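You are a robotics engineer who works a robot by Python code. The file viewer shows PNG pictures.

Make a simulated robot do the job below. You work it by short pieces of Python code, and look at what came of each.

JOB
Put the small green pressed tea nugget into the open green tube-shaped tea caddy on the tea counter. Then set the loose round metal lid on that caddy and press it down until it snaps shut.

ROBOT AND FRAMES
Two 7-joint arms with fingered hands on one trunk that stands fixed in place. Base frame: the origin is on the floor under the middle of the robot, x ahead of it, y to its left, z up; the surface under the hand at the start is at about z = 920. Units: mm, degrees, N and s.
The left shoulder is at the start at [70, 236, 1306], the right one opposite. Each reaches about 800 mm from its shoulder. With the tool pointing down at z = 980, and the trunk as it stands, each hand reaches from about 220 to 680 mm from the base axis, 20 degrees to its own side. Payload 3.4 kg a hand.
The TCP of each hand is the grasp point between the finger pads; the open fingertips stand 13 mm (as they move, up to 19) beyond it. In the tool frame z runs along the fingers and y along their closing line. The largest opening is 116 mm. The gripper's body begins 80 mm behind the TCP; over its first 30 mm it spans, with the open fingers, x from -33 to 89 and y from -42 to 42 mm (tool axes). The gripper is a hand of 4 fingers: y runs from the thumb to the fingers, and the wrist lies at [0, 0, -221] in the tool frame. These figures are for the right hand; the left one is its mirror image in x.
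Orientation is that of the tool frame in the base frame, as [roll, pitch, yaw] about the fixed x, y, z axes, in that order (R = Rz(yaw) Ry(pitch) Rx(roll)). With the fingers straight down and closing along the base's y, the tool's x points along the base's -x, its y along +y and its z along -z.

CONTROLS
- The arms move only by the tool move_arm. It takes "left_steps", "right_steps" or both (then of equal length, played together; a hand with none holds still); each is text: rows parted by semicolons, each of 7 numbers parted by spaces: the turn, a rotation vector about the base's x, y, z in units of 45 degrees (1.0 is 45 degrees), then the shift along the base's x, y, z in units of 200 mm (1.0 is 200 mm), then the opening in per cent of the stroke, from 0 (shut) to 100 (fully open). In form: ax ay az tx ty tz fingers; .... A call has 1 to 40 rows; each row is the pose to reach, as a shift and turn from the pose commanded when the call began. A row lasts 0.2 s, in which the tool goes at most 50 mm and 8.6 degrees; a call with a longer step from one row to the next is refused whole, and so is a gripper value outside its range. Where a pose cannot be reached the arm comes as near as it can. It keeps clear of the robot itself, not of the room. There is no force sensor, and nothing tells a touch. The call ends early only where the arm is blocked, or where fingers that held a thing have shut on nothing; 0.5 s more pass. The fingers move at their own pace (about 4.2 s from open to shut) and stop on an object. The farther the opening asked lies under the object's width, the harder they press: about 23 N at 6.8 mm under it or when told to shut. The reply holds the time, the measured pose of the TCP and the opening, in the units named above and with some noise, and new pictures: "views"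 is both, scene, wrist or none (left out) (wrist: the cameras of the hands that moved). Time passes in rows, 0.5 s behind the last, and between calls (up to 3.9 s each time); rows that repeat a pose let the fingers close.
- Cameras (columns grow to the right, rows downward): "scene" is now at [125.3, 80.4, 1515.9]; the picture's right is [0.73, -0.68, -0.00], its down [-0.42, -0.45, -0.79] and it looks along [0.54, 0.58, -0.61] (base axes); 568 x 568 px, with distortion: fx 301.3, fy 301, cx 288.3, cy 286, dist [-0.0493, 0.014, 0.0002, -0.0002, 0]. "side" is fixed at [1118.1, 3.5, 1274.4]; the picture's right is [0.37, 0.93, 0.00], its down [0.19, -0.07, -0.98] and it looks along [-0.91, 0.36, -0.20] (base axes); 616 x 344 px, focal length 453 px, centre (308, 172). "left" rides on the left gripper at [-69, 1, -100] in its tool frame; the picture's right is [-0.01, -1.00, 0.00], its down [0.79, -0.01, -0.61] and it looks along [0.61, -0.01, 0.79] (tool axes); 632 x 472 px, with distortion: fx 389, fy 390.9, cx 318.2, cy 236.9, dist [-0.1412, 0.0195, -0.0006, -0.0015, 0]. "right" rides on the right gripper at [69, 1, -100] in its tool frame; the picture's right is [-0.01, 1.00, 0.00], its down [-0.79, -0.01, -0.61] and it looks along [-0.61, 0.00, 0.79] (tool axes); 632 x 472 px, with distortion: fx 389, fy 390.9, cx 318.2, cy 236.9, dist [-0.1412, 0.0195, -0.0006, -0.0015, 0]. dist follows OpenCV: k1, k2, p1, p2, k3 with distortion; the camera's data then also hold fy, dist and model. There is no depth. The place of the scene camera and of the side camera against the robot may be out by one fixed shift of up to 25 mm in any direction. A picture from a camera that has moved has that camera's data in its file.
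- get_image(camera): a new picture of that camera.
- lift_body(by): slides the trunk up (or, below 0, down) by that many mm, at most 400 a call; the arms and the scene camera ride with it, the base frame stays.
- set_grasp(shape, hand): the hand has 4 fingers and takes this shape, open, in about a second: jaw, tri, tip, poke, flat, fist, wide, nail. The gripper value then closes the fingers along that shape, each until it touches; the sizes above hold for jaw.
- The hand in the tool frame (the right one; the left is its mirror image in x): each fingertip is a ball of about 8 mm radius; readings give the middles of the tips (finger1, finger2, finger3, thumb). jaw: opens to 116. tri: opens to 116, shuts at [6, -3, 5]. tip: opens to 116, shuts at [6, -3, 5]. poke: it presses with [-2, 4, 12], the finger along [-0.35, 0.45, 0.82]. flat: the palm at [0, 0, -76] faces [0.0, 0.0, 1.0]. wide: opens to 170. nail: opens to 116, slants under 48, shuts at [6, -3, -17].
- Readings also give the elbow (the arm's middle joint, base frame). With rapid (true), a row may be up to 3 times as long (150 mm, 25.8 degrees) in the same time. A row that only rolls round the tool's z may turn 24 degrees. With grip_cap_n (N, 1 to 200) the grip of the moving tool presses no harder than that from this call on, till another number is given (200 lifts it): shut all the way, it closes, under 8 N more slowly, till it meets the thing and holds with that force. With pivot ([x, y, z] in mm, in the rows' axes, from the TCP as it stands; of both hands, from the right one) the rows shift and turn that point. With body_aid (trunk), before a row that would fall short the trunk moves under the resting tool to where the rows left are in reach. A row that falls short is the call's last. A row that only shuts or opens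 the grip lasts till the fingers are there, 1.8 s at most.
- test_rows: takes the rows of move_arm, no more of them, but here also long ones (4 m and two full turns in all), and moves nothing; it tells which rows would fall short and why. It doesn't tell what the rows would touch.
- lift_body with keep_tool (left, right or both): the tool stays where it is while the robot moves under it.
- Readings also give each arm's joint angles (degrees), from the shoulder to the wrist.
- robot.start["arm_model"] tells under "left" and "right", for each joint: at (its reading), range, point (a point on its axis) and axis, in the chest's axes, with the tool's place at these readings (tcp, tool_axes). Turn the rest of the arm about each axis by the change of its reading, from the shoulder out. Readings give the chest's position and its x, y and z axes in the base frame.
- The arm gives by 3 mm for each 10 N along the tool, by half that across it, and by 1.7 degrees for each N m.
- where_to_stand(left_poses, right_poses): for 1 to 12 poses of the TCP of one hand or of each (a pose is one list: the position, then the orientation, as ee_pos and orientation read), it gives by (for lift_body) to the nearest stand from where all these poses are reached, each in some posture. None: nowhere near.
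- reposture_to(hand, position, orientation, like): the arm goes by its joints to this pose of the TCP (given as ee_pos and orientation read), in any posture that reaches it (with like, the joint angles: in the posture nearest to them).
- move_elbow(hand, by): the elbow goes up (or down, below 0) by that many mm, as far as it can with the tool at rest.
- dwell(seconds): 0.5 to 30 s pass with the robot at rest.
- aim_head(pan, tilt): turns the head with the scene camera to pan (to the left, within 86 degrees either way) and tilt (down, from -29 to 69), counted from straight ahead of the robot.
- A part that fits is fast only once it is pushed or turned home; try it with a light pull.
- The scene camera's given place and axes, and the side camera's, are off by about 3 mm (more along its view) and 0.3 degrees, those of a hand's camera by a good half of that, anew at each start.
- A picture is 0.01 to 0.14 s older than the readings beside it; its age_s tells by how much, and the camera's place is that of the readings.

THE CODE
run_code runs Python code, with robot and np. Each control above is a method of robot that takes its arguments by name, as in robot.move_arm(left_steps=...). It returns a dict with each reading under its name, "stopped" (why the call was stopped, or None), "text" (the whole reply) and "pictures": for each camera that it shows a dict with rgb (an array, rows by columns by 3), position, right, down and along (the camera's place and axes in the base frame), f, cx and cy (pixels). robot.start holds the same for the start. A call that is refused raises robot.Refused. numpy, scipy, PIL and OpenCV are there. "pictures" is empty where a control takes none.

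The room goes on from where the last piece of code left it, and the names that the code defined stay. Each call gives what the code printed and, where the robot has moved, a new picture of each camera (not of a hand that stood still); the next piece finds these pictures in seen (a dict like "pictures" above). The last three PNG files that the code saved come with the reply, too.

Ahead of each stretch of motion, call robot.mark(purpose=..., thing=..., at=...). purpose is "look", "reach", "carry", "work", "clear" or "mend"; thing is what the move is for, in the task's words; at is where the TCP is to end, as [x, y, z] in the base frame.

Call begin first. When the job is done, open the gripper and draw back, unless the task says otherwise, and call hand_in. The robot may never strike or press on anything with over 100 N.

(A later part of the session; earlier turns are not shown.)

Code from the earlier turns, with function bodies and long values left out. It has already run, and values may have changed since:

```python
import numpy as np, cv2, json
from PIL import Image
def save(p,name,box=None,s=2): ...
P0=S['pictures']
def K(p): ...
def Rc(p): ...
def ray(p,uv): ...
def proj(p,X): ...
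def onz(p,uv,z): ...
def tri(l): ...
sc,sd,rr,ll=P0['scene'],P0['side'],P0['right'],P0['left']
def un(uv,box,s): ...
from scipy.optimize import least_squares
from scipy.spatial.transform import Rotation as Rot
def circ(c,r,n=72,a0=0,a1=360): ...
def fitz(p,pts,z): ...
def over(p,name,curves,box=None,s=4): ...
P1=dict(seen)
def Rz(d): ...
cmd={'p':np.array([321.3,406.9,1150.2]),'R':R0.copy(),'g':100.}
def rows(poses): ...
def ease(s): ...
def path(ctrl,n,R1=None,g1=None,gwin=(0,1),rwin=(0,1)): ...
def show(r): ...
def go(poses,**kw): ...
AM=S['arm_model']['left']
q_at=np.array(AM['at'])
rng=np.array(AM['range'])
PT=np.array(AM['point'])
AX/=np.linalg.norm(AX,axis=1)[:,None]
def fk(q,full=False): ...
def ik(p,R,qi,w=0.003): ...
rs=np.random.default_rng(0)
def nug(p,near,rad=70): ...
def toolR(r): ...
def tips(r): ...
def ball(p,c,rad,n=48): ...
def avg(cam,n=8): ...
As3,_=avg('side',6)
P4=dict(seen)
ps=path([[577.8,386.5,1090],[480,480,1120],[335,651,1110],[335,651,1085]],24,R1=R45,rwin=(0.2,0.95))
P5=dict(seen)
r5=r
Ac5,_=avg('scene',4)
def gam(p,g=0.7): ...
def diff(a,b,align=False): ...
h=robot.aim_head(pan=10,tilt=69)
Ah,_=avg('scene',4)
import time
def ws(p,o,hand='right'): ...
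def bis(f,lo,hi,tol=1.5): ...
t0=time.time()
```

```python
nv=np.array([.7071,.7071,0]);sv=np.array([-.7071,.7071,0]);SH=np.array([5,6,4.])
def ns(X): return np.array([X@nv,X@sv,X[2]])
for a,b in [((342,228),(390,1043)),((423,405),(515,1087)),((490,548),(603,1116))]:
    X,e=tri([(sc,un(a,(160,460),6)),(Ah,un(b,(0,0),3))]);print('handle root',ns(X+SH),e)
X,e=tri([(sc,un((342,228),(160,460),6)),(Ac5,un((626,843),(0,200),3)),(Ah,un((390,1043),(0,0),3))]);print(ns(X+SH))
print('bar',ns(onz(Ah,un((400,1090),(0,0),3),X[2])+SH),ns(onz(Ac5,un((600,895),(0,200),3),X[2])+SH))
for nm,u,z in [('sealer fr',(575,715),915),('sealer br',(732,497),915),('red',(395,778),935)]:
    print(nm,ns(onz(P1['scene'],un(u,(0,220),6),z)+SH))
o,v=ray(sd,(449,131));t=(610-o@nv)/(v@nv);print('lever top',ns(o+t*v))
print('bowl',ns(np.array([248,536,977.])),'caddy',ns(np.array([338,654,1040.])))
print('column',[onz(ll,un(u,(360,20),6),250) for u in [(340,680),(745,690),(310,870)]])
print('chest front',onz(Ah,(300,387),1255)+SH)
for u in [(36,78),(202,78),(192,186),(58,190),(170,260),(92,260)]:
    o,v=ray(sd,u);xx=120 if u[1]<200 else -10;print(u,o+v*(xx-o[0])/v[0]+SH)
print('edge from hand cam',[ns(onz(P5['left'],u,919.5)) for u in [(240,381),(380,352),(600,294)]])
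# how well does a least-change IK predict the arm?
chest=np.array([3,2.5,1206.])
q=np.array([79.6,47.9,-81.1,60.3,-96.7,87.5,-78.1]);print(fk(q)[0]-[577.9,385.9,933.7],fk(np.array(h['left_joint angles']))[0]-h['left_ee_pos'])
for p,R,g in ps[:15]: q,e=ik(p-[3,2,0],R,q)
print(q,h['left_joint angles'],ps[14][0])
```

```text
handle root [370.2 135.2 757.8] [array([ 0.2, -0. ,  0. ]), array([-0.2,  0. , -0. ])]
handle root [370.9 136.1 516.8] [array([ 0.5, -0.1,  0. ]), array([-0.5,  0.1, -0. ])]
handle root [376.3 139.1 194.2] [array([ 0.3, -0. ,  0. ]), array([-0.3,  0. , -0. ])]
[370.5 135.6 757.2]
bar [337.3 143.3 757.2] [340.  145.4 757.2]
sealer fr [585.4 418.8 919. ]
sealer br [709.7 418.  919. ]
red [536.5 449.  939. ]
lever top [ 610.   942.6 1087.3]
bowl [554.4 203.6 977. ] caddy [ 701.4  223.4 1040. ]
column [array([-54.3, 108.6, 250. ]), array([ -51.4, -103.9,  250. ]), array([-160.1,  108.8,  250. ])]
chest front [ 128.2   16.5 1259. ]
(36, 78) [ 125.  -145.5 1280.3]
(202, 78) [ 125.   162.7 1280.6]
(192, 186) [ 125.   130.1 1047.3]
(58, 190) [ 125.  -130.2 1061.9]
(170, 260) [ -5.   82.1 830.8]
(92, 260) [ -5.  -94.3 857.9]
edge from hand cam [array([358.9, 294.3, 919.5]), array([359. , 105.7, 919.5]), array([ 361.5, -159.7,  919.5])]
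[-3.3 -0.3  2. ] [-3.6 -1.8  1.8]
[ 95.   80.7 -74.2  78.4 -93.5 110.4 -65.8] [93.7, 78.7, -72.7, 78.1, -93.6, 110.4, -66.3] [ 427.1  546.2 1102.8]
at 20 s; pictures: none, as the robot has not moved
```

```python
TCP0=np.array(AM['tcp']);TA0=np.array(AM['tool_axes']).T
def fkv(Q,cz=1206.):
    Q=np.atleast_2d(Q);n=len(Q);R=np.tile(np.eye(3),(n,1,1));t=np.zeros((n,3));pts=[]
    for i in range(7):
        pts.append(R@PT[i]+t)
        a=np.radians(Q[:,i]-q_at[i]);k=AX[i];Kx=np.array([[0,-k[2],k[1]],[k[2],0,-k[0]],[-k[1],k[0],0]])
        Ri=np.eye(3)+np.sin(a)[:,None,None]*Kx+(1-np.cos(a))[:,None,None]*(Kx@Kx)
        t=t+np.einsum('nij,nj->ni',R,PT[i]-Ri@PT[i]);R=R@Ri
    c=np.array([6.,4.,cz-1.5])
    return R@TCP0+t+c,R@TA0,np.stack(pts,1)+c
def spheres(Q,cz):
    p,R,J=fkv(Q,cz);sh,el,wr=J[:,1],J[:,3],J[:,5];L=[];rad=[];tag=[]
    for s in (.35,.55,.75): L.append(sh+(el-sh)*s);rad.append(55);tag.append('u')
    L.append(el);rad.append(65);tag.append('e')
    for s in (.2,.35,.5,.65,.8): L.append(el+(wr-el)*s);rad.append(52);tag.append('f')
    L.append(wr);rad.append(52);tag.append('w')
    for v,rr_ in (((0,0,-170),42),((0,0,-115),50),((0,0,-50),68),((0,0,-5),35),((-72,0,-105),28)):
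        L.append(p+R@np.array(v,float));rad.append(rr_);tag.append('h')
    return np.stack(L,1),np.array(rad,float),p,R,J
def dbox(P,lo,hi):
    d=np.maximum(np.array(lo)-P,P-np.array(hi));return np.linalg.norm(np.maximum(d,0),axis=-1)+np.minimum(d.max(-1),0)
def clear(Q,cz=1206.):
    C,rad,p,R,J=spheres(Q,cz);N=np.stack([C@nv,C@sv,C[...,2]],-1)
    env=np.min([dbox(N,lo,hi) for lo,hi in [((355,-3000,0),(1000,3000,920)),((331,130,180),(380,290,765)),((490,138,900),(620,270,980)),((660,180,900),(880,290,1042)),((536,415,900),(715,1000,1090)),((800,-200,900),(910,20,1046))]],0)-rad
    slf=np.minimum(dbox(C,(-170,-160,cz-160),(128,165,cz+75)),dbox(C,(-162,-108,250),(-50,110,cz)))-rad
    return env,slf,p,R,J
qa=np.array(h['left_joint angles'],float)
def interp(V,m=12): return np.vstack([V[i]+(V[i+1]-V[i])*np.linspace(0,1,m,endpoint=False)[:,None] for i in range(len(V)-1)]+[V[-1:]])
DZ=-260
goal=np.array([210,95,350.-DZ])
def res(x,K):
    V=np.vstack([qa,x.reshape(K,7)]);Q=interp(V);env,slf,p,R,J=clear(Q)
    tilt=np.degrees(np.arccos(np.clip(-R[:,2,2],-1,1)))
    e2=np.vstack([clear(V[-1],1206+d)[0] for d in (-90,-180,DZ)])
    return np.r_[np.diff(V,axis=0).ravel()*0.12,np.maximum(0,50-env).ravel(),np.maximum(0,22-slf).ravel(),np.maximum(0,45-e2).ravel(),np.maximum(0,tilt-8)*0.3,(p[-1]-goal)*np.array([.5,.5,2]),R[-1,:2,2]*300]
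best=[]
for K_ in (2,3):
  for tr in range(10):
    qe=np.array([rs.uniform(-10,20),rs.uniform(-5,15),rs.uniform(-90,-20),rs.uniform(30,60),rs.choice([-150,30]),0,rs.uniform(-100,0)]);qe[5]=35 if qe[4]<0 else -35
    mid=np.array([rs.uniform(-60,60),rs.uniform(40,120),rs.uniform(-100,0),rs.uniform(60,130),rs.uniform(-140,-60),rs.uniform(30,100),-70])
    x0=np.array([mid,qe] if K_==2 else [mid,(mid+qe)/2,qe])
    s=least_squares(res,x0.ravel(),args=(K_,),bounds=(np.tile(rng[:,0]+4,K_),np.tile(rng[:,1]-4,K_)),max_nfev=60)
    best.append((s.cost,K_,s.x.reshape(K_,7)))
best.sort(key=lambda b:b[0])
for cst,K_,V in best[:3]+[b for b in best if b[1]==2][:2]:
    env,slf,p,R,J=clear(interp(np.vstack([qa,V])))
    print('cost %.0f'%cst,K_,'env %.0f self %.0f tilt %.0f'%(env.min(),slf.min(),np.degrees(np.arccos(-R[:,2,2].max()))))
    for v in V:
        p,R,J=fkv(v);print('  ',v,'tcp',p[0],'el',J[0,3],'rpy',Rot.from_matrix(R[0]).as_euler('xyz',degrees=True))
```

```text
cost 1373 3 env 44 self 20 tilt 64
   [ 139.1   33.3 -143.   140.   -57.1   42.1  -64.3] tcp [267.3 110.9 961. ] el [ 246.1  373.7 1370.4] rpy [-165.9   -1.   136.3]
   [ -20.8   91.7 -123.   140.   -34.3  -73.8  -62.9] tcp [-192.7  375.7  863.6] el [  52.8  512.2 1196. ] rpy [161.4  19.5 -91.7]
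   [-27.6   4.9 -29.2  98.5  -9.5 -72.1 -62.2] tcp [207.2  98.1 610.1] el [-30.8 247.8 950.7] rpy [179.9  -0.1  -3.4]
cost 1374 3 env 43 self 20 tilt 64
   [ 140.6   34.8 -143.   139.9  -57.5   44.7  -51.6] tcp [273.4 119.4 967.6] el [ 239.5  379.7 1372.2] rpy [-168.1   -4.   149. ]
   [ -20.9   91.6 -122.8  140.   -34.8  -73.7  -40.7] tcp [-190.9  374.2  862.2] el [  52.7  512.2 1195.7] rpy [170.6  24.5 -68.4]
   [-27.6   4.9 -29.3  98.5  -9.5 -72.1 -35.1] tcp [207.1  97.9 610.1] el [-30.7 247.9 950.7] rpy [179.9  -0.1  23.6]
cost 1718 3 env 45 self 21 tilt 61
   [ 104.6   25.2 -143.   139.9    8.2  -27.   -29.2] tcp [249.6  -7.1 871. ] el [ 325.5  338.9 1247.7] rpy [-167.9  -36.7 -104.3]
   [ -18.3   98.5 -122.9  140.   -35.4  -70.2  -16.4] tcp [-174.7  410.7  865.4] el [  63.4  512.1 1226.1] rpy [-173.9   27.   -41. ]
   [-28.7   4.3 -28.8  98.9 -10.5 -71.6 -10.5] tcp [203.2  97.4 610.2] el [-35.6 245.2 952.6] rpy [179.7  -0.1  48.7]
cost 4403 2 env 10 self 8 tilt 86
   [ 130.1   -2.1 -143.    64.9  -37.2   56.4  -66.3] tcp [ 615.8   35.5 1089.6] el [ 296.3  210.8 1363.5] rpy [177.7  18.7 163.3]
   [-30.1   3.2 -28.9  99.1 -12.3 -71.3 -66.3] tcp [195.   92.3 610.6] el [-42.  239.7 955.4] rpy [-179.8   -0.1   -7.2]
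cost 4403 2 env 10 self 8 tilt 86
   [ 130.1   -2.1 -143.    64.9  -37.2   56.4  -66.3] tcp [ 615.9   35.5 1089.6] el [ 296.3  210.8 1363.5] rpy [177.7  18.7 163.3]
   [-30.1   3.2 -28.9  99.1 -12.3 -71.3 -66.3] tcp [195.   92.3 610.6] el [-42.  239.7 955.4] rpy [-179.8   -0.1   -7.2]
at 20 s; pictures: none, as the robot has not moved
```

```python
def ik2(p,R,qi,cz,w=0.003):
    def f(q):
        a,b,_=fkv(q,cz);return np.r_[a[0]-p,Rot.from_matrix(b[0]@R.T).as_rotvec(degrees=True)*5,w*(q-qi)]
    s=least_squares(f,np.clip(qi,rng[:,0]+.1,rng[:,1]-.1),bounds=(rng[:,0],rng[:,1]));return s.x,np.linalg.norm(s.fun[:6])
def plan(cz,X0,nf=60,wt=0.5):
    K_=len(X0);goal=np.array([218,90,cz-691.]);czl=1000
    def res(x):
        V=np.vstack([qa,x.reshape(K_,7)]);Q=interp(V,max(4,36//K_));env,slf,p,R,J=clear(Q,cz)
        tilt=np.degrees(np.arccos(np.clip(-R[:,2,2],-1,1)))
        e2=np.vstack([clear(V[-1],c)[0] for c in np.linspace(cz,czl,5)[1:]])
        return np.r_[np.diff(V,axis=0).ravel()*0.07*np.sqrt(K_),np.maximum(0,50-env).ravel(),np.maximum(0,22-slf).ravel(),np.maximum(0,45-e2).ravel(),np.maximum(0,tilt-5)*wt,(p[-1]-goal)*np.array([1,1,2]),R[-1,:2,2]*300]
    s=least_squares(res,np.clip(X0,rng[:,0]+5,rng[:,1]-5).ravel(),bounds=(np.tile(rng[:,0]+4,K_),np.tile(rng[:,1]-4,K_)),max_nfev=nf)
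    V=s.x.reshape(K_,7);env,slf,p,R,J=clear(interp(np.vstack([qa,V]),30),cz)
    print('cz',cz,'cost %.0f'%s.cost,'env %.0f self %.0f tilt %.0f'%(env.min(),slf.min(),np.degrees(np.arccos(-R[:,2,2].max()))),'lowering %.0f'%min(clear(V[-1],c)[0].min() for c in np.linspace(cz,czl,12)))
    for v in V:
        p,R,J=fkv(v,cz);print('  ',v,'tcp',p[0],'el',J[0,3],'rpy',Rot.from_matrix(R[0]).as_euler('xyz',degrees=True))
    return V
PL={}
for cz in (1206,1306,1400):
    for nm,qe in (('A',[0,5,-50,55,-150,45,-70]),('B',[0,0,-40,55,10,-45,-70])):
        X0=np.array([[70,40,-100,110,-80,60,-70],[45,5,-100,75,-70 if nm=='A' else -20,40 if nm=='A' else 0,-70],qe],float)
        PL[cz,nm]=plan(cz,X0)
```

```text
cz 1206 cost 8058 env 6 self 6 tilt 30 lowering 36
   [ 75.   51.  -73.5 136.3 -94.5  91.4 -66.9] tcp [332.9 107.3 995.7] el [ 262.3  433.4 1163.6] rpy [-178.     8.4  119.7]
   [  86.6   -9.9 -143.   121.2 -123.9   73.5  -67.5] tcp [234.8  93.9 754.8] el [ 337.9  174.4 1166.7] rpy [172.8 -23.   58.8]
   [  -6.1    8.   -39.2   62.5 -160.    53.   -68.1] tcp [216.   78.4 509.4] el [ 66.7 258.4 930.9] rpy [-168.    -6.3  173.6]
cz 1206 cost 4990 env 7 self 8 tilt 37 lowering 72
   [ 159.5    7.7 -143.   140.   -34.9   45.9  -45.1] tcp [262.4 145.5 995. ] el [ 189.8  257.4 1453.4] rpy [170.5  -9.4 161.6]
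   [  98.1   -2.9 -140.8  127.3   80.1  -65.6  -31. ] tcp [212.8 147.9 799.9] el [ 345.8  206.1 1222.1] rpy [-168.3   23.3  -65.8]
   [-12.4   3.4 -36.9  67.4  -6.  -56.3 -31.1] tcp [214.2  88.3 516.1] el [ 37.3 237.7 932.5] rpy [-179.2    0.    18.7]
cz 1306 cost 1881 env 49 self 17 tilt 7 lowering 25
   [  68.    18.4  -80.1  103.7 -106.7   92.8  -68.6] tcp [ 383.3  -16.2 1017.7] el [ 324.1  298.  1209.8] rpy [-175.7    3.1  119.1]
   [  36.8   17.4  -85.    96.4 -137.4   81.2  -70.9] tcp [296.3 -12.2 817.3] el [ 237.   293.1 1091.2] rpy [-175.1    1.4  120.3]
   [   9.9    5.2  -67.5   51.5 -160.    56.1  -73.3] tcp [229.8  60.3 605.2] el [ 131.7  236.9 1036.4] rpy [-177.3   -5.9  141.9]
cz 1306 cost 1124 env 47 self 19 tilt 37 lowering 44
   [ 132.4    2.  -143.   106.6  -49.3   50.1  -84.4] tcp [ 412.2   84.1 1042.3] el [ 290.8  230.2 1473.1] rpy [175.4  -8.  120.8]
   [  29.5    7.1 -143.    76.7   28.4  -56.9  -93.5] tcp [ 35.1 140.8 622.5] el [ 188.5  255.4 1056. ] rpy [ 170.1    7.2 -130.4]
   [ -7.9   8.5 -45.9  67.2   0.3 -55.7 -93.4] tcp [217.7  89.7 615. ] el [  55.7  258.7 1031.4] rpy [-179.9    0.1  -49.8]
cz 1400 cost 1823 env 49 self 18 tilt 6 lowering 24
   [  69.7   37.2  -69.9   95.9 -107.    95.2  -68.6] tcp [ 506.5  144.8 1145.8] el [ 296.4  382.  1327.8] rpy [179.7   4.  146.9]
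   [  39.    17.5  -79.4   96.7 -134.4   84.6  -70.9] tcp [332.5 -11.7 943.5] el [ 247.3  294.  1193.7] rpy [-175.     2.2  124.4]
   [  10.3    5.3  -68.7   51.6 -160.    56.1  -73.2] tcp [230.1  60.5 699.4] el [ 133.2  237.4 1130.7] rpy [-177.7   -5.8  140.8]
cz 1400 cost 563 env 47 self 20 tilt 17 lowering 44
   [  66.2    4.3 -104.2   87.8 -119.2   68.2  -66.3] tcp [368.6 -81.4 969.7] el [ 322.   231.3 1282.2] rpy [177.8   7.6 112.1]
   [  -6.8   10.8 -126.3    6.   -91.2   -5.3  -66.3] tcp [-36.  332.7 612.6] el [  24.3  267.  1130. ] rpy [178.7  -6.5 166.4]
   [ -8.2   8.5 -45.5  67.3   0.4 -55.3 -66.3] tcp [217.7  90.1 708.6] el [  54.8  258.9 1125.5] rpy [179.8  -0.1 -22.2]
at 20 s; pictures: none, as the robot has not moved
```

```python
def yawR(y): return Rot.from_euler('xyz',[180,0,y],degrees=True).as_matrix()
def sim(ps,q,cz,every=3):
    Q=[]
    for p,R,g in ps:
        q,e=ik2(p,R,q,cz);Q.append(q)
        if e>1: print('short',e)
    Q=np.array(Q);env,slf,p,R,J=clear(Q,cz)
    for i in list(range(0,len(Q)-1,every))+[len(Q)-1]: print('  ',i,p[i],Q[i],'el',ns(J[i,3]),'env %.0f(%d) self %.0f(%d)'%(env[i].min(),env[i].argmin(),slf[i].min(),slf[i].argmin()))
    return Q
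keep=dict(cmd)
for cz in (1306,1356):
    cmd['p']=keep['p']+[0,0,cz-1206]
    pp=path([[400,50,cz-130],[340,-60,1050],[270,-20,780],[224,85,cz-725]],36,R1=yawR(135),rwin=(0,.6))
    print(cz);Q=sim(pp,qa,cz)
cmd.update(keep)
for cz in (960,985,1000,1010):
    for q5 in (-158,-145):
        def f(q):
            a,b,_=fkv(q,cz);return np.r_[a[0]-[221,89,263],Rot.from_matrix(b[0]@yawR(135).T).as_rotvec(degrees=True)*5,q[4]-q5]
        q=least_squares(f,[10,5,-67,45,-158,50,-70.]).x;env,slf,p,R,J=clear(q,cz)
        print(cz,q,ns(J[0,3]),'env %.0f self %.0f'%(env.min(),slf.min()))
```

```text
1306
   0 [ 437.9  532.7 1201.6] [ 93.5  78.7 -72.8  78.4 -93.3 110.3 -66.2] el [ 462.4  246.  1318.9] env 165(13) self 110(0)
   3 [ 435.2  499.7 1199.6] [ 92.8  79.8 -72.8  86.  -90.7 109.9 -65.2] el [ 460.   250.4 1317.7] env 176(13) self 111(0)
   6 [ 429.2  433.5 1194. ] [ 91.8  79.7 -72.9  98.4 -86.5 108.6 -63. ] el [ 460.4  249.8 1316.5] env 205(12) self 111(0)
   9 [ 419.1  341.8 1181.9] [ 90.7  75.  -73.2 111.1 -83.1 106.2 -59. ] el [ 470.7  229.5 1315.2] env 232(13) self 108(0)
   12 [ 403.4  233.5 1157.2] [ 88.9  63.  -75.  120.2 -83.1 102.3 -52.7] el [ 488.9  174.7 1310.4] env 207(13) self 99(0)
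   15 [ 379.3  122.4 1108. ] [ 85.1  44.8 -80.4 122.7 -89.5  96.9 -45.7] el [ 493.3   87.5 1292.4] env 158(13) self 80(0)
   18 [ 345.2   36.4 1019.9] [  77.4   27.8  -90.6  118.6 -102.7   89.6  -41.2] el [ 468.6   12.6 1249.8] env 100(13) self 59(0)
   21 [308.1   3.4 904.5] [  66.4   19.  -102.6  110.3 -118.3   79.8  -38.6] el [ 436.3  -11.1 1192.8] env 71(12) self 45(0)
   24 [276.5  10.6 792.3] [  55.3   15.6 -111.9   98.1 -130.6   68.4  -37.7] el [ 407.4   -2.4 1142.7] env 84(12) self 37(0)
   27 [252.1  34.9 698.2] [  45.4   13.3 -117.3   82.8 -137.8   56.4  -39. ] el [ 378.1   13.1 1105.2] env 59(7) self 32(0)
   30 [235.2  61.8 628.9] [  37.3   10.3 -119.9   66.6 -140.2   45.4  -41.9] el [ 347.2   24.8 1079.2] env 36(6) self 27(0)
   33 [225.9  80.8 589. ] [  31.7    7.2 -120.9   53.6 -139.3   37.6  -45.6] el [ 321.    30.3 1064.2] env 36(6) self 22(0)
   35 [224.  85. 581.] [  30.5    6.3 -121.    50.4 -138.6   35.8  -46.8] el [ 314.2   31.2 1061.2] env 37(6) self 20(0)
1356
   0 [ 437.9  532.7 1251.6] [ 93.5  78.7 -72.8  78.4 -93.3 110.3 -66.3] el [ 462.4  246.  1368.9] env 207(13) self 110(0)
   3 [ 435.3  500.1 1249.5] [ 92.7  79.8 -72.8  85.9 -90.7 109.9 -65.3] el [ 460.   250.4 1367.7] env 216(13) self 111(0)
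   6 [ 429.3  434.8 1243.3] [ 91.7  79.8 -72.9  98.3 -86.6 108.5 -63.2] el [ 460.2  250.2 1366.3] env 241(13) self 111(0)
   9 [ 419.4  344.5 1229.2] [ 90.4  75.4 -73.4 111.  -83.4 105.8 -59.5] el [ 469.9  231.2 1364.6] env 272(3) self 108(0)
   12 [ 404.2  238.6 1200.3] [ 88.2  64.  -75.5 120.3 -83.9 101.4 -53.7] el [ 487.8  179.4 1358.3] env 250(13) self 100(0)
   15 [ 381.7  131.2 1146.2] [ 83.8  46.6 -81.2 123.  -91.1  95.8 -47.3] el [ 493.8   96.5 1337.5] env 196(13) self 82(0)
   18 [ 350.7   46.1 1057.8] [  75.9   29.7  -91.2  118.3 -104.5   88.6  -43.3] el [ 471.    22.1 1293.8] env 126(13) self 61(0)
   21 [315.7   6.1 945.4] [  65.1   19.4 -102.2  108.4 -119.2   79.2  -40.6] el [ 435.5   -7.6 1237.6] env 80(12) self 45(0)
   24 [283.3   6.6 834.8] [  53.9   14.7 -110.7   95.  -130.6   67.9  -39.7] el [ 402.    -3.7 1187.5] env 82(12) self 36(0)
   27 [256.8  29.  742.2] [  44.1   11.9 -115.9   79.6 -137.4   56.   -41. ] el [ 370.6   10.8 1150.6] env 85(12) self 30(0)
   30 [237.4  57.9 675.4] [  36.2    9.4 -118.6   64.4 -140.    45.2  -43.5] el [ 341.2   24.  1126.2] env 63(7) self 25(0)
   33 [226.2  80.  638.3] [  31.1    7.2 -119.6   53.  -139.6   37.8  -46.5] el [ 319.1   31.7 1113. ] env 54(7) self 22(0)
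   35 [224.  85. 631.] [  30.     6.6 -119.8   50.4 -139.2   36.1  -47.4] el [ 313.8   33.1 1110.4] env 54(7) self 21(0)
960 [  15.9   17.2  -87.7   64.4 -158.    49.9  -61.8] [311.4 101.3 700.1] env -30 self 37
960 [  32.4   13.7 -116.7   64.4 -145.    42.8  -43.9] [344.1  49.5 723. ] env -54 self 32
985 [  14.2   11.8  -85.6   53.1 -158.    44.5  -65.5] [289.6  87.3 719.6] env -5 self 28
985 [  26.6   10.  -111.3   53.1 -145.    39.1  -50.9] [315.8  51.4 734.7] env -26 self 26
1000 [  13.2    7.6  -83.3   44.5 -158.    40.5  -68.9] [273.   75.6 732.4] env 15 self 21
1000 [  22.7    6.8 -106.7   44.5 -145.    36.4  -56.7] [294.   50.3 742.6] env -4 self 20
1010 [  12.5    4.   -81.1   37.3 -158.    37.3  -72. ] [259.4  64.7 741.9] env 31 self 13
1010 [  20.     3.7 -102.5   37.3 -145.    34.1  -61.9] [275.8  47.2 748.9] env 14 self 13
at 20 s; pictures: none, as the robot has not moved
```

```python
def enh(p,box,s,name,ch=1):
    im=np.asarray(p['rgb'],np.float32)[box[1]:box[3],box[0]:box[2]]
    im=cv2.GaussianBlur(im,(0,0),0.6)
    lo,hi=np.percentile(im[...,ch],[1,97]);im=np.clip((im-lo*0.7)/(hi*1.15-lo*0.7),0,1)**0.8*255
    Image.fromarray(im.astype(np.uint8)).resize((im.shape[1]*s,im.shape[0]*s),Image.BICUBIC).save(name)
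enh(P4['left'],(240,85,405,215),8,'a.png')
enh(As3,(392,298,428,330),28,'b.png')
enh(P1['scene'],(333,298,358,323),36,'c.png')
```

```text
at 20 s; pictures: a.png, b.png, c.png
```

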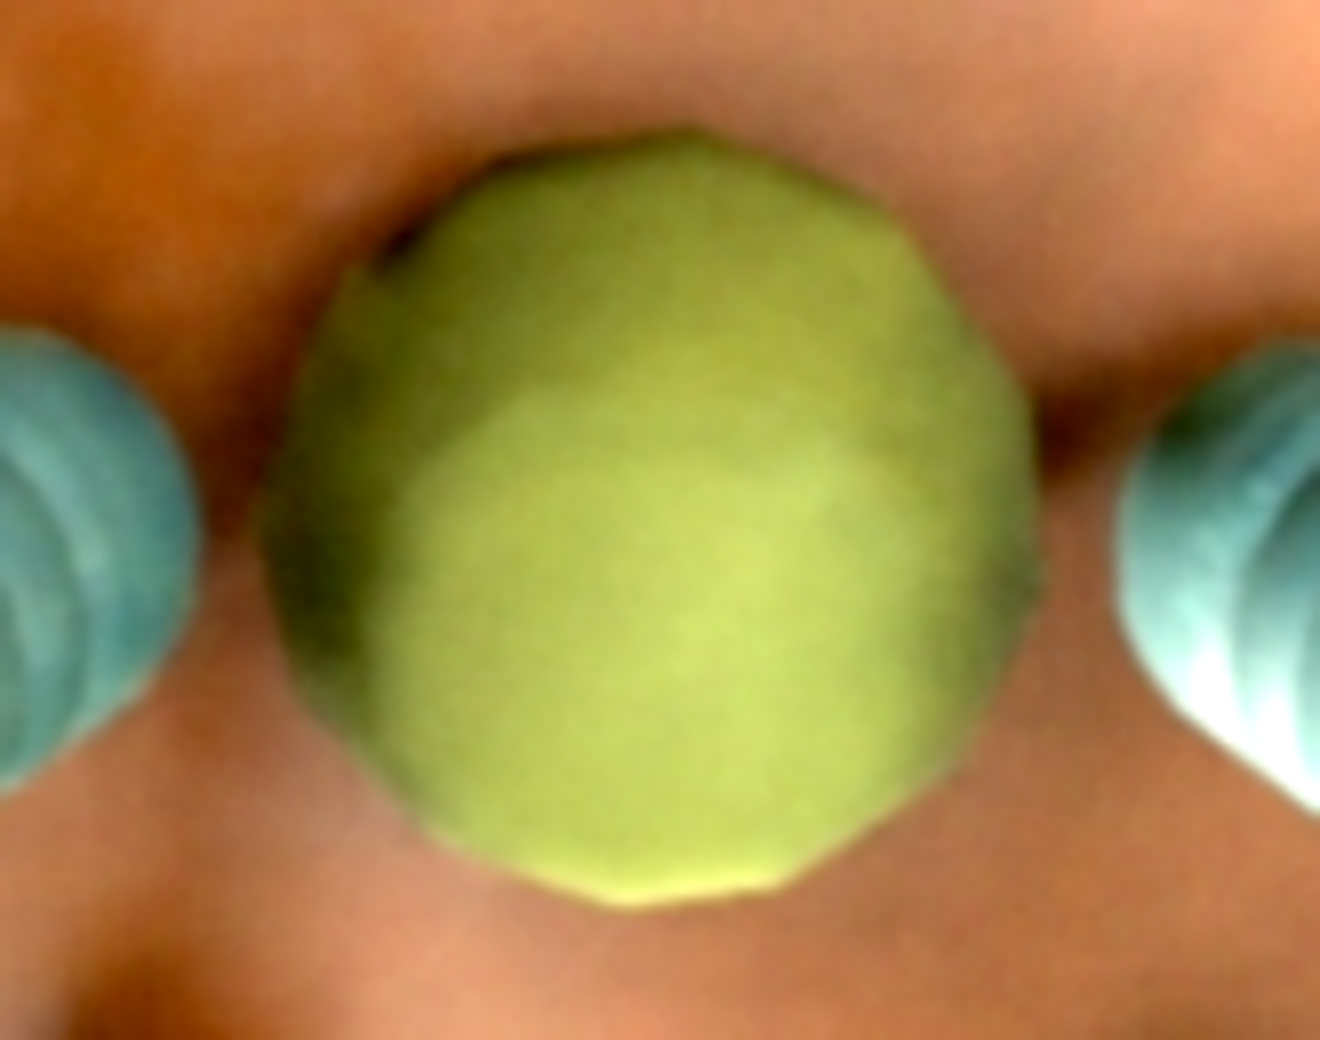

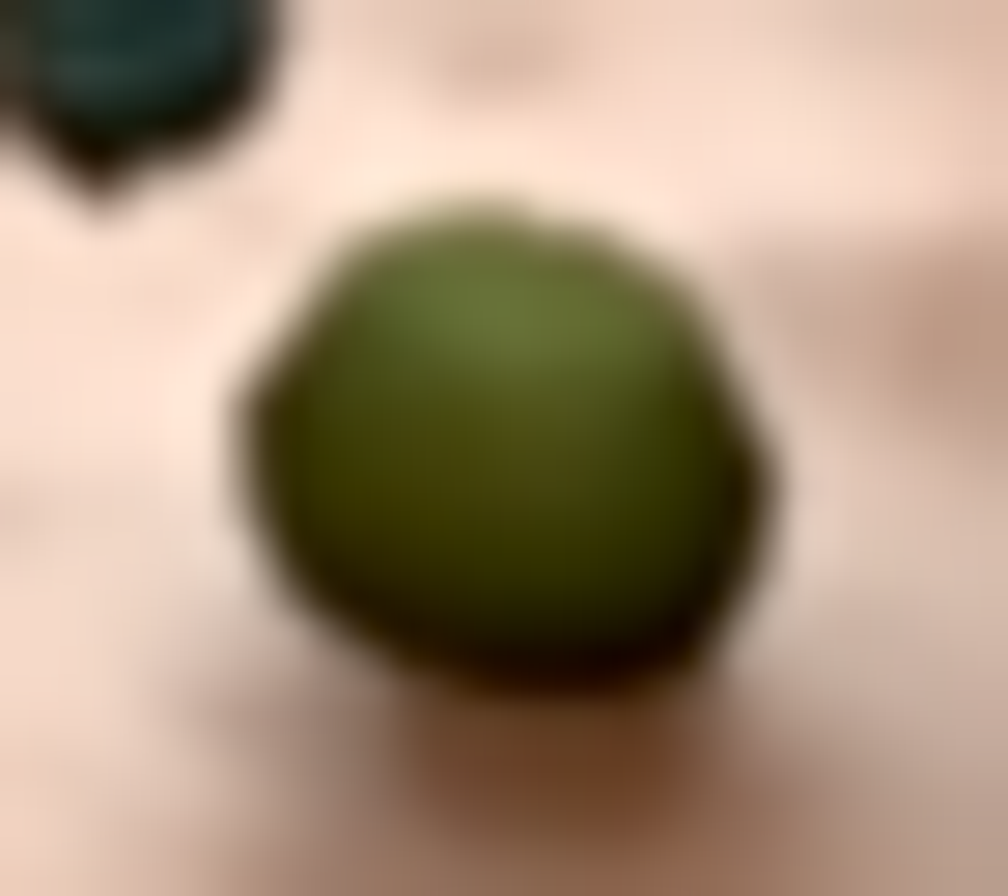

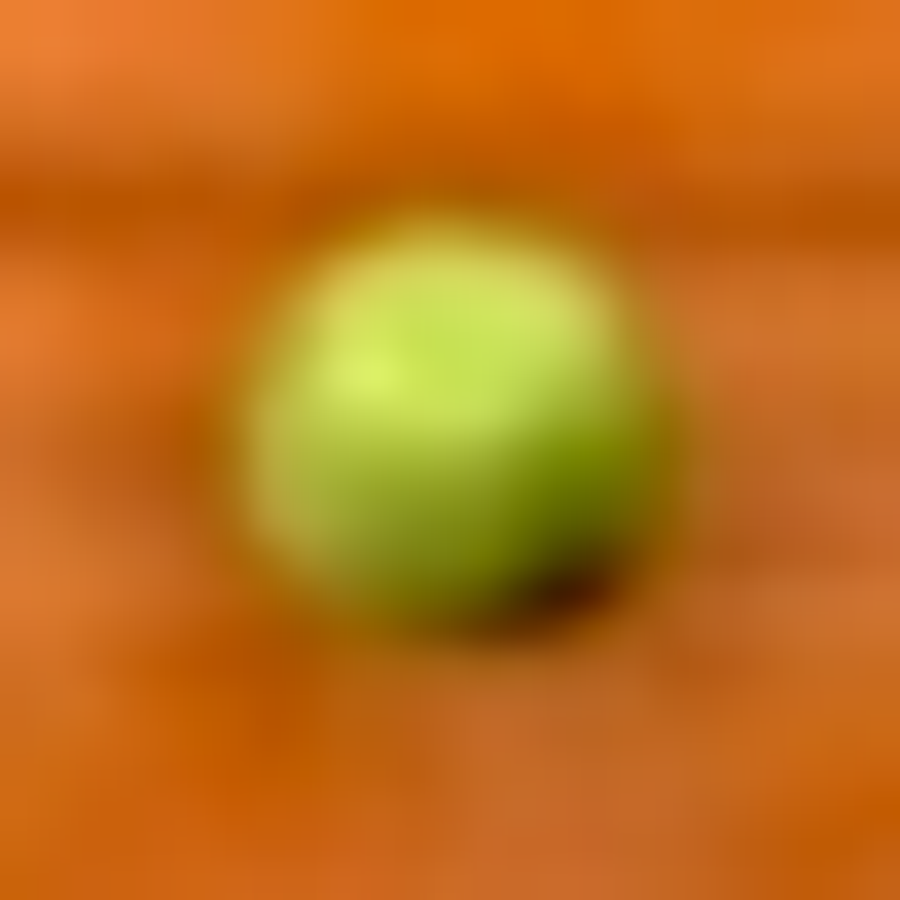

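```python
for cz in (940,960,980,1000):
    for q5 in (-10,0,8,15):
        def f(q):
            a,b,_=fkv(q,cz);return np.r_[a[0]-[221,89,263],Rot.from_matrix(b[0]@yawR(150).T).as_rotvec(degrees=True)*5,q[4]-q5]
        q=least_squares(f,[0,5,-57,45,0,-50,100.]).x;env,slf,p,R,J=clear(q,cz)
        print(cz,q,ns(J[0,3]),'env %.0f self %.0f(%d)'%(env.min(),slf.min(),slf.argmin()))
cz=1306
cmd['p']=keep['p']+[0,0,100]
pp=path([[400,50,1176],[350,-50,1050],[280,10,800]],28,R1=yawR(150),rwin=(0,.7),g1=35)
print(max(np.linalg.norm(np.diff([p[0] for p in pp],axis=0),axis=1)))
Q=sim(pp,qa,cz);cmd.update(keep)
def f(q):
    a,b,_=fkv(q,cz);return np.r_[a[0]-[221,89,650],Rot.from_matrix(b[0]@yawR(150).T).as_rotvec(degrees=True)*5,q[4]+2]
qe=least_squares(f,[0,5,-57,45,0,-50,100.]).x
QQ=interp(np.array([Q[-1],qe]),10);env,slf,p,R,J=clear(QQ,cz)
for i in range(11): print(p[i],QQ[i],R[i,:,2].round(2),'env %.0f self %.0f(%d)'%(env[i].min(),slf[i].min(),slf[i].argmin()))
print([round(clear(qe,c)[0].min()) for c in np.linspace(1306,970,12)])
```

```text
940 [-16.9  -0.9 -27.7  72.  -10.  -57.7  91.9] [169.2 143.1 670.2] env 68 self 9(1)
940 [ -9.5   9.3 -44.5  72.    0.  -58.7 105.3] [220.3 151.2 666.3] env 46 self 27(0)
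940 [ -1.4  15.5 -59.2  72.    8.  -58.1 115.9] [261.4 145.7 668.8] env 5 self 36(0)
940 [  7.2  19.1 -73.3  72.   15.  -56.5 125.4] [295.2 132.1 675. ] env -29 self 41(0)
960 [-13.9  -2.  -27.8  64.4 -10.  -53.4  92.7] [175.8 129.3 688. ] env 68 self 6(1)
960 [ -7.3   7.1 -44.8  64.4  -0.  -54.3 105.3] [220.2 136.3 684.8] env 46 self 23(0)
960 [ -0.1  12.6 -59.4  64.4   8.  -53.7 115.3] [256.  131.5 686.9] env 10 self 31(0)
960 [  7.5  15.8 -73.1  64.4  15.  -52.3 124.1] [285.4 119.8 692. ] env -18 self 35(0)
980 [-10.2  -3.3 -28.   55.5 -10.  -48.5  93.9] [184.  112.4 706.5] env 68 self 2(1)
980 [ -4.5   4.4 -45.1  55.5   0.  -49.3 105.3] [220.2 117.9 704.1] env 47 self 18(0)
980 [  1.5   9.  -59.4  55.5   8.  -48.8 114.3] [249.2 114.2 705.7] env 18 self 25(0)
980 [  7.7  11.7 -72.5  55.5  15.  -47.6 122.3] [273.2 104.9 709.5] env -2 self 28(0)
1000 [ -5.3  -5.  -28.7  44.5 -10.  -42.7  95.8] [194.4  90.1 726.6] env 68 self -2(1)
1000 [ -1.    0.8 -45.2  44.5   0.  -43.2 105.3] [220.   93.7 725.1] env 52 self 9(1)
1000 [  3.6   4.3 -58.8  44.5   8.  -42.9 112.9] [240.7  91.2 726.1] env 33 self 16(1)
1000 [  8.2   6.5 -70.9  44.5  15.  -42.  119.5] [257.7  85.1 728.5] env 21 self 20(0)
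43.56750079290967
   0 [ 437.9  532.  1201.5] [ 93.4  78.7 -72.8  78.6 -93.2 110.3 -66.1] el [ 462.3  246.2 1318.9] env 165(13) self 110(0)
   3 [ 434.4  490.1 1199. ] [ 92.6  79.9 -72.8  88.  -90.  109.7 -62.9] el [ 459.7  251.1 1317.5] env 180(13) self 111(0)
   6 [ 427.1  408.6 1191.8] [ 91.6  78.8 -72.9 102.2 -85.3 108.1 -56.9] el [ 462.4  246.1 1316.3] env 218(12) self 110(0)
   9 [ 415.2  300.1 1176.3] [ 90.4  70.8 -73.6 114.9 -82.4 105.1 -48.3] el [ 478.3  210.9 1314.7] env 226(13) self 105(0)
   12 [ 397.4  179.2 1145. ] [ 88.4  54.  -76.7 121.  -84.4 100.7 -38.2] el [ 494.7  131.9 1307.2] env 195(13) self 90(0)
   15 [ 370.9   67.7 1084.6] [ 83.7  33.8 -83.8 119.  -93.2  94.8 -30.3] el [ 482.1   36.2 1282.1] env 140(13) self 67(0)
   18 [336.5   4.  988. ] [  75.1   20.6  -94.4  113.5 -106.6   86.7  -25.9] el [ 450.8  -15.6 1234.9] env 96(12) self 49(0)
   21 [306.3  -4.8 891.3] [  65.8   16.7 -104.2  107.6 -119.    78.1  -23.1] el [ 429.2  -18.8 1188.6] env 75(12) self 41(0)
   24 [286.9   4.6 824.5] [  59.3   15.9 -110.1  101.8 -126.6   71.4  -22.5] el [ 416.    -9.8 1159.2] env 81(12) self 39(0)
   27 [280.  10. 800.] [  56.9   15.7 -112.1   99.1 -129.2   68.6  -22.5] el [ 410.7   -5.4 1148.9] env 82(12) self 38(0)
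[280.  10. 800.] [  56.9   15.7 -112.1   99.1 -129.2   68.6  -22.5] [ 0. -0. -1.] env 82 self 38(0)
[219.5 -71.9 818.4] [  49.9   15.  -104.9   97.1 -116.5   55.5  -10. ] [-0.3 -0.3 -0.9] env 113 self 35(0)
[ 194.4 -148.5  864.4] [  42.9   14.4  -97.8   95.1 -103.8   42.3    2.5] [-0.4 -0.6 -0.7] env 107 self 33(0)
[ 212.1 -205.8  918.6] [ 35.8  13.7 -90.7  93.1 -91.   29.1  15. ] [-0.3 -0.8 -0.4] env 99 self 31(0)
[ 266.9 -232.4  958. ] [ 28.8  13.1 -83.5  91.1 -78.3  16.   27.5] [-0.1 -1.  -0.2] env 84 self 30(0)
[ 339.6 -222.6  964.1] [ 21.8  12.4 -76.4  89.1 -65.6   2.8  40. ] [ 0.2 -1.  -0.1] env 74 self 29(0)
[ 403.5 -178.8  929.2] [ 14.7  11.8 -69.3  87.1 -52.9 -10.4  52.5] [ 0.6 -0.8 -0.2] env 71 self 29(0)
[ 432.8 -110.9  859.8] [  7.7  11.1 -62.1  85.1 -40.2 -23.5  65. ] [ 0.7 -0.6 -0.4] env 64 self 28(0)
[410.6 -33.7 774.3] [  0.7  10.5 -55.   83.1 -27.4 -36.7  77.5] [ 0.7 -0.3 -0.7] env 32 self 28(0)
[335.4  37.1 697. ] [ -6.3   9.8 -47.9  81.1 -14.7 -49.9  90. ] [ 0.4 -0.1 -0.9] env 34 self 27(0)
[221.  89. 650.] [-13.4   9.2 -40.8  79.1  -2.  -63.  102.5] [ 0. -0. -1.] env 68 self 27(0)
[68, 68, 68, 68, 68, 68, 68, 68, 60, 57, 57, 57]
at 20 s; pictures: none, as the robot has not moved
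```

```python
cz=1326
for endp in ([235,40,cz-715],[215,40,cz-715],[200,60,cz-725]):
    cmd['p']=keep['p']+[0,0,cz-1206]
    pp=path([[400,50,cz-130],[350,-70,1050],[270,-20,780],endp],36,R1=yawR(150),rwin=(0,.6),g1=35)
    print(max(np.linalg.norm(np.diff([p[0] for p in pp],axis=0),axis=1)))
    Q=sim(pp,qa,cz,every=6);cmd.update(keep)
    def f(q):
        a,b,_=fkv(q,cz);return np.r_[a[0]-[221,89,cz-690],Rot.from_matrix(b[0]@yawR(150).T).as_rotvec(degrees=True)*5,q[4]-1]
    qe=least_squares(f,[0,5,-57,45,0,-50,100.]).x
    QQ=interp(np.array([Q[-1],qe]),10);env,slf,p,R,J=clear(QQ,cz)
    for i in range(11): print(p[i],QQ[i],'dev %.0f'%np.linalg.norm(p[i]-(p[0]+(p[-1]-p[0])*i/10)),'env %.0f(%d) self %.0f(%d)'%(env[i].min(),env[i].argmin(),slf[i].min(),slf[i].argmin()))
```

```text
42.2190883547816
   0 [ 437.9  532.7 1221.6] [ 93.5  78.7 -72.8  78.4 -93.3 110.3 -66.2] el [ 462.4  246.  1338.9] env 181(13) self 110(0)
   6 [ 429.6  435.5 1213.9] [ 91.8  79.7 -72.9  98.1 -86.7 108.6 -59.7] el [ 460.4  250.  1336.5] env 219(13) self 111(0)
   12 [ 406.1  239.5 1176.1] [ 88.8  63.7 -75.2 119.6 -83.4 102.1 -44.3] el [ 488.1  178.  1330.1] env 226(13) self 100(0)
   18 [ 354.8   40.8 1044.8] [  77.9   28.6  -89.7  117.6 -101.9   89.9  -28.8] el [ 470.5   15.7 1272.5] env 115(13) self 60(0)
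   24 [288.2  -7.9 825.1] [  56.3   12.7 -109.8   96.  -127.9   70.1  -24. ] el [ 401.2  -16.1 1166.3] env 89(12) self 33(0)
   30 [245.9  23.8 660.6] [  37.8    4.9 -118.2   63.2 -136.9   48.2  -28.7] el [ 330.6    3.8 1099.9] env 66(6) self 18(0)
   35 [235.  40. 611.] [  30.1   -0.5 -119.1   45.  -134.8   38.7  -35.3] el [ 290.     8.8 1082. ] env 67(6) self 5(1)
[235.  40. 611.] [  30.1   -0.5 -119.1   45.  -134.8   38.7  -35.3] dev 0 env 67(6) self 5(1)
[186.4 -32.6 626.4] [  26.4    0.5 -111.8   47.2 -121.3   29.2  -21.1] dev 92 env 79(6) self 5(1)
[173.8 -99.  657.7] [  22.7    1.4 -104.5   49.4 -107.7   19.8   -6.9] dev 165 env 86(5) self 7(1)
[ 194.1 -145.2  691.7] [ 18.9   2.3 -97.3  51.6 -94.1  10.3   7.3] dev 216 env 92(5) self 9(1)
[ 236.  -162.3  716.6] [ 15.2   3.2 -90.   53.9 -80.5   0.9  21.5] dev 242 env 97(5) self 11(1)
[ 283.1 -148.3  725.3] [ 11.5   4.1 -82.8  56.1 -66.9  -8.6  35.6] dev 242 env 99(5) self 14(1)
[ 319.  -108.3  716.5] [  7.7   5.  -75.5  58.3 -53.3 -18.1  49.8] dev 220 env 101(5) self 16(1)
[331.8 -52.8 694.7] [  4.    6.  -68.2  60.5 -39.8 -27.5  64. ] dev 179 env 96(12) self 19(0)
[316.5   5.6 668.2] [  0.2   6.9 -61.   62.7 -26.2 -37.   78.2] dev 124 env 69(12) self 21(0)
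[276.5  55.4 646.1] [ -3.5   7.8 -53.7  64.9 -12.6 -46.4  92.4] dev 63 env 60(12) self 23(0)
[221.  89. 636.] [ -7.2   8.7 -46.5  67.1   1.  -55.9 106.5] dev 0 env 68(12) self 26(0)
42.43996161634213
   0 [ 437.9  532.7 1221.6] [ 93.5  78.7 -72.8  78.4 -93.3 110.3 -66.2] el [ 462.4  246.  1338.9] env 181(13) self 110(0)
   6 [ 429.5  434.9 1213.9] [ 91.8  79.7 -72.9  98.2 -86.6 108.6 -59.5] el [ 460.4  249.9 1336.4] env 219(13) self 111(0)
   12 [ 405.8  238.  1175.6] [ 88.8  63.5 -75.2 119.7 -83.4 102.1 -44. ] el [ 488.3  177.1 1330. ] env 226(13) self 99(0)
   18 [ 353.3   39.3 1042.6] [  77.7   28.3  -90.   117.6 -102.2   89.8  -28.5] el [ 469.8   14.5 1271.3] env 114(13) self 59(0)
   24 [281.8  -7.8 822.6] [  55.9   12.7 -110.3   96.4 -128.6   70.1  -23. ] el [ 400.1  -15.3 1164.4] env 93(12) self 33(0)
   30 [230.7  24.1 659.7] [  37.     5.3 -119.2   65.1 -139.2   48.7  -25.8] el [ 329.8    7.6 1097.7] env 70(6) self 18(0)
   35 [215.  40. 611.] [  29.6    0.6 -120.5   48.6 -138.7   39.6  -30. ] el [ 291.9   14.7 1080. ] env 72(6) self 8(1)
[215.  40. 611.] [  29.6    0.6 -120.5   48.6 -138.7   39.6  -30. ] dev 0 env 72(6) self 8(1)
[165.8 -32.  628.1] [  25.9    1.4 -113.1   50.4 -124.7   30.1  -16.4] dev 93 env 82(5) self 8(1)
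[153.4 -99.8 661.2] [  22.2    2.3 -105.7   52.3 -110.7   20.5   -2.7] dev 168 env 89(5) self 9(1)
[ 175.5 -148.6  696.9] [ 18.5   3.1 -98.3  54.1 -96.8  11.   10.9] dev 222 env 95(5) self 11(1)
[ 220.9 -168.2  723.3] [ 14.8   3.9 -90.9  56.  -82.8   1.4  24.6] dev 250 env 99(5) self 13(1)
[ 272.8 -155.6  732.5] [ 11.2   4.7 -83.5  57.9 -68.8  -8.1  38.2] dev 252 env 101(5) self 15(1)
[ 313.7 -115.5  723.3] [  7.5   5.5 -76.1  59.7 -54.9 -17.7  51.9] dev 230 env 102(5) self 17(1)
[330.4 -58.4 700.1] [  3.8   6.3 -68.7  61.6 -40.9 -27.2  65.6] dev 187 env 101(12) self 19(0)
[317.3   2.2 671.6] [  0.1   7.1 -61.3  63.4 -26.9 -36.8  79.2] dev 131 env 71(12) self 21(0)
[277.6  54.1 647.5] [ -3.6   7.9 -53.9  65.3 -13.  -46.3  92.9] dev 66 env 60(12) self 23(0)
[221.  89. 636.] [ -7.2   8.7 -46.5  67.1   1.  -55.9 106.5] dev 0 env 68(12) self 26(0)
43.110381328779965
   0 [ 437.9  532.7 1221.6] [ 93.5  78.7 -72.8  78.4 -93.3 110.3 -66.2] el [ 462.4  246.  1338.9] env 181(13) self 110(0)
   6 [ 429.4  433.4 1213.7] [ 91.8  79.7 -72.9  98.4 -86.5 108.6 -59.2] el [ 460.5  249.8 1336.4] env 220(12) self 111(0)
   12 [ 405.1  233.5 1174.2] [ 88.7  62.9 -75.4 119.9 -83.5 101.9 -43.1] el [ 489.   174.1 1329.6] env 224(13) self 99(0)
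   18 [ 350.2   35.5 1035. ] [  76.9   27.5  -90.8  117.3 -103.3   89.2  -27.8] el [ 467.7   11.6 1267.5] env 110(13) self 58(0)
   24 [274.5  -1.  810.4] [  54.6   13.4 -111.6   96.2 -130.4   68.8  -22.4] el [ 399.4   -9.6 1159.1] env 94(12) self 34(0)
   30 [218.   40.5 648.5] [  35.5    7.1 -120.3   65.3 -141.7   46.9  -24.2] el [ 331.6   18.5 1093.7] env 64(6) self 21(0)
   35 [200.  60. 601.] [  28.2    3.  -121.7   49.5 -141.8   37.7  -27.4] el [ 295.8   27.2 1076.3] env 67(6) self 13(1)
[200.  60. 601.] [  28.2    3.  -121.7   49.5 -141.8   37.7  -27.4] dev 0 env 67(6) self 13(1)
[153.  -13.1 618.6] [  24.6    3.6 -114.2   51.2 -127.5   28.3  -14. ] dev 92 env 76(5) self 13(1)
[142.3 -82.8 651.5] [  21.1    4.1 -106.6   53.  -113.2   19.    -0.6] dev 167 env 85(5) self 14(1)
[ 165.9 -133.9  687.3] [ 17.6   4.7 -99.1  54.8 -98.9   9.6  12.8] dev 220 env 91(5) self 15(1)
[ 212.7 -155.8  714.5] [ 14.    5.3 -91.6  56.5 -84.7   0.3  26.2] dev 248 env 96(5) self 16(1)
[ 266.  -145.3  725.2] [ 10.5   5.8 -84.1  58.3 -70.4  -9.1  39.6] dev 250 env 99(5) self 18(1)
[ 308.2 -107.   717.8] [  6.9   6.4 -76.6  60.1 -56.1 -18.4  53. ] dev 229 env 101(5) self 19(0)
[326.2 -51.6 696.6] [  3.4   7.  -69.   61.8 -41.8 -27.8  66.4] dev 187 env 99(12) self 21(0)
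[314.6   7.2 669.7] [ -0.2   7.6 -61.5  63.6 -27.6 -37.2  79.7] dev 130 env 70(12) self 22(0)
[276.1  56.9 646.8] [ -3.7   8.1 -54.   65.4 -13.3 -46.5  93.1] dev 66 env 60(12) self 24(0)
[221.  89. 636.] [ -7.2   8.7 -46.5  67.1   1.  -55.9 106.5] dev 0 env 68(12) self 26(0)
at 20 s; pictures: none, as the robot has not moved
```

```python
cz=1326
cmd['p']=keep['p']+[0,0,cz-1206]
pp=path([[400,50,cz-130],[350,-60,1050],[285,-10,850],[255,30,720]],33,R1=yawR(150),rwin=(0,.6),g1=35)
Q=sim(pp,qa,cz,every=8);cmd.update(keep)
def midopt(qs,qe,cz):
    def res(x):
        QQ=interp(np.array([qs,x,qe]),12);env,slf,p,R,J=clear(QQ,cz)
        return np.r_[np.diff(p,axis=0).ravel()*.5,np.diff(QQ,axis=0).ravel()*.5,np.maximum(0,62-env).ravel(),np.maximum(0,26-slf).ravel()*2]
    x=least_squares(res,(qs+qe)/2,bounds=(rng[:,0]+8,rng[:,1]-8)).x
    QQ=interp(np.array([qs,x,qe]),5);env,slf,p,R,J=clear(QQ,cz)
    for i in range(11): print(p[i],QQ[i],'env %.0f(%d) self %.0f(%d)'%(env[i].min(),env[i].argmin(),slf[i].min(),slf[i].argmin()))
    return x
qm=midopt(Q[-1],qe,cz)
def rrows(d,n,m):
    return '; '.join('0 0 0 %.4f %.4f %.4f 100'%tuple(np.array(d)*ease(min(1,i/m))/200) for i in range(1,n+1))
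print(robot.test_rows(right_steps=rrows([-40,-330,-30],33,13))['text'])
```

```text
0 [ 437.9  532.6 1221.6] [ 93.5  78.7 -72.8  78.5 -93.3 110.3 -66.2] el [ 462.3  246.1 1338.9] env 181(13) self 110(0)
   8 [ 423.   370.9 1205.7] [ 91.   77.  -73.1 107.5 -84.  106.9 -57.3] el [ 466.5  238.2 1335.6] env 245(3) self 109(0)
   16 [ 373.9   87.6 1103.5] [ 83.2  37.9 -83.3 120.7 -93.3  94.8 -34.7] el [ 487.2   55.5 1301.4] env 156(13) self 72(0)
   24 [288.5  -0.3 846.1] [  58.6   15.3 -109.   101.  -126.7   72.2  -23.1] el [ 413.   -11.1 1176.4] env 83(12) self 38(0)
   32 [255.  30. 720.] [  45.6   12.6 -116.9   82.2 -137.1   56.7  -24.4] el [ 376.2    9.7 1125.5] env 74(7) self 31(0)
[255.  30. 720.] [  45.6   12.6 -116.9   82.2 -137.1   56.7  -24.4] env 74(7) self 31(0)
[201.7 -14.1 692.9] [  38.    12.2 -114.2   74.6 -127.4   39.6  -11.3] env 63(6) self 29(0)
[173.8 -51.8 678.4] [  30.5   11.8 -111.5   66.9 -117.6   22.5    1.8] env 56(6) self 29(0)
[171.1 -69.1 665.3] [  22.9   11.5 -108.9   59.3 -107.9    5.4   14.9] env 60(5) self 28(0)
[182.9 -53.7 646.7] [  15.4   11.1 -106.2   51.7  -98.2  -11.7   28.1] env 69(5) self 27(0)
[192.4   0.1 624.6] [   7.8   10.7 -103.5   44.   -88.4  -28.8   41.2] env 85(5) self 26(0)
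[237.4   9.1 636.3] [  4.8  10.3 -92.1  48.7 -70.6 -34.2  54.3] env 96(5) self 26(0)
[262.   37.9 637.2] [  1.8   9.9 -80.7  53.3 -52.7 -39.6  67.3] env 90(12) self 25(0)
[261.8  69.2 632.4] [ -1.2   9.5 -69.3  57.9 -34.8 -45.   80.4] env 70(12) self 25(0)
[243.5  88.3 629.5] [ -4.2   9.1 -57.9  62.5 -16.9 -50.5  93.5] env 64(12) self 25(0)
[221.  89. 636.] [ -7.2   8.7 -46.5  67.1   1.  -55.9 106.5] env 68(12) self 26(0)
every row is in reach
right fingertips at the last pose, as now bent (base frame): [[420.0, -241.0, 1157.0], [458.0, -241.0, 1157.0], [458.0, -373.0, 1157.0], [420.0, -373.0, 1157.0]]
at 20 s; pictures: scene, side
```

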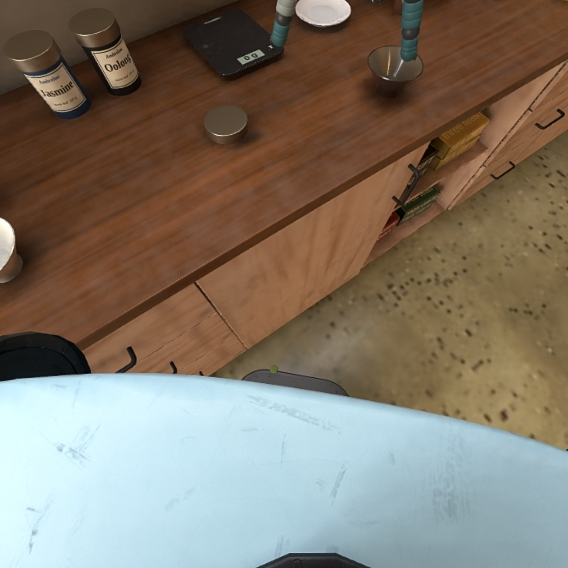

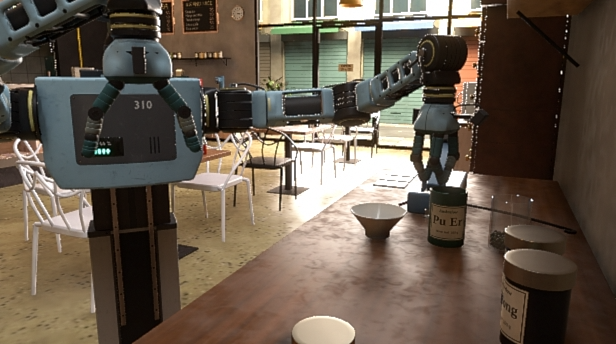

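```python
robot.mark(purpose="mend",thing="small green pressed tea nugget",at=[221,89,264])
r=robot.set_grasp(shape='jaw',hand='left')
r=robot.lift_body(by=120);show(r)
cmd['p']=np.array([438.3,535,1221.6]);cmd['R']=toolR(r5);cmd['g']=100
pp=path([[400,50,1196],[350,-60,1050],[285,-10,850],[255,30,720]],33,R1=yawR(150),rwin=(0,.6),g1=35)
t=robot.test_rows(left_steps=rows(pp),right_steps=rrows([-40,-300,-30],33,13));print(t['text'])
if 'every row is in reach' in t['text']:
    r=go(pp,right_steps=rrows([-40,-300,-30],33,13));print(r['right_ee_pos'],r['right_elbow'])
```

```text
stopped None t 22.5
  left_ee_pos [439.0, 535.3, 1220.5]
  left_orientation [-179.9, -0.1, -155.2]
  left_opening 116.0
  left_fingertips [[-18.4, 66.3, 4.9], [18.8, 65.5, 4.7], [19.0, -66.7, 5.4], [-19.0, -66.1, 4.9]]
  left_joint angles [93.0, 78.7, -72.2, 78.1, -93.7, 110.3, -66.3]
  left_elbow [150.1, 500.5, 1343.3]
  chest position [4.1, 2.1, 1326.6]
  cmd [ 438.1  535.  1101.7] err [  0.9   0.3 118.8]
every row is in reach
left fingertips at the last pose, as now bent (base frame): [[304.0, 78.0, 715.0], [271.0, 97.0, 715.0], [205.0, -18.0, 715.0], [238.0, -37.0, 715.0]]
right fingertips at the last pose, as now bent (base frame): [[420.0, -211.0, 1277.0], [458.0, -211.0, 1277.0], [458.0, -343.0, 1277.0], [420.0, -343.0, 1277.0]]
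stopped None t 30.4
  left_ee_pos [254.3, 28.9, 720.4]
  left_orientation [-179.9, 0.0, 150.2]
  left_opening 41.6
  left_fingertips [[-19.2, 27.7, 4.1], [19.2, 27.3, 5.6], [17.8, -28.3, 3.6], [-18.6, -28.6, 4.2]]
  left_joint angles [45.5, 13.0, -116.7, 82.1, -137.2, 56.5, -24.7]
  left_elbow [254.1, 274.8, 1127.2]
  chest position [2.7, -0.6, 1326.8]
  cmd [255.  30. 720.] err [-0.7 -1.1  0.4]
[440.9, -276.8, 1283.0] [211.8, -454.2, 1403.7]
at 30 s; pictures: scene, right, left, side
```

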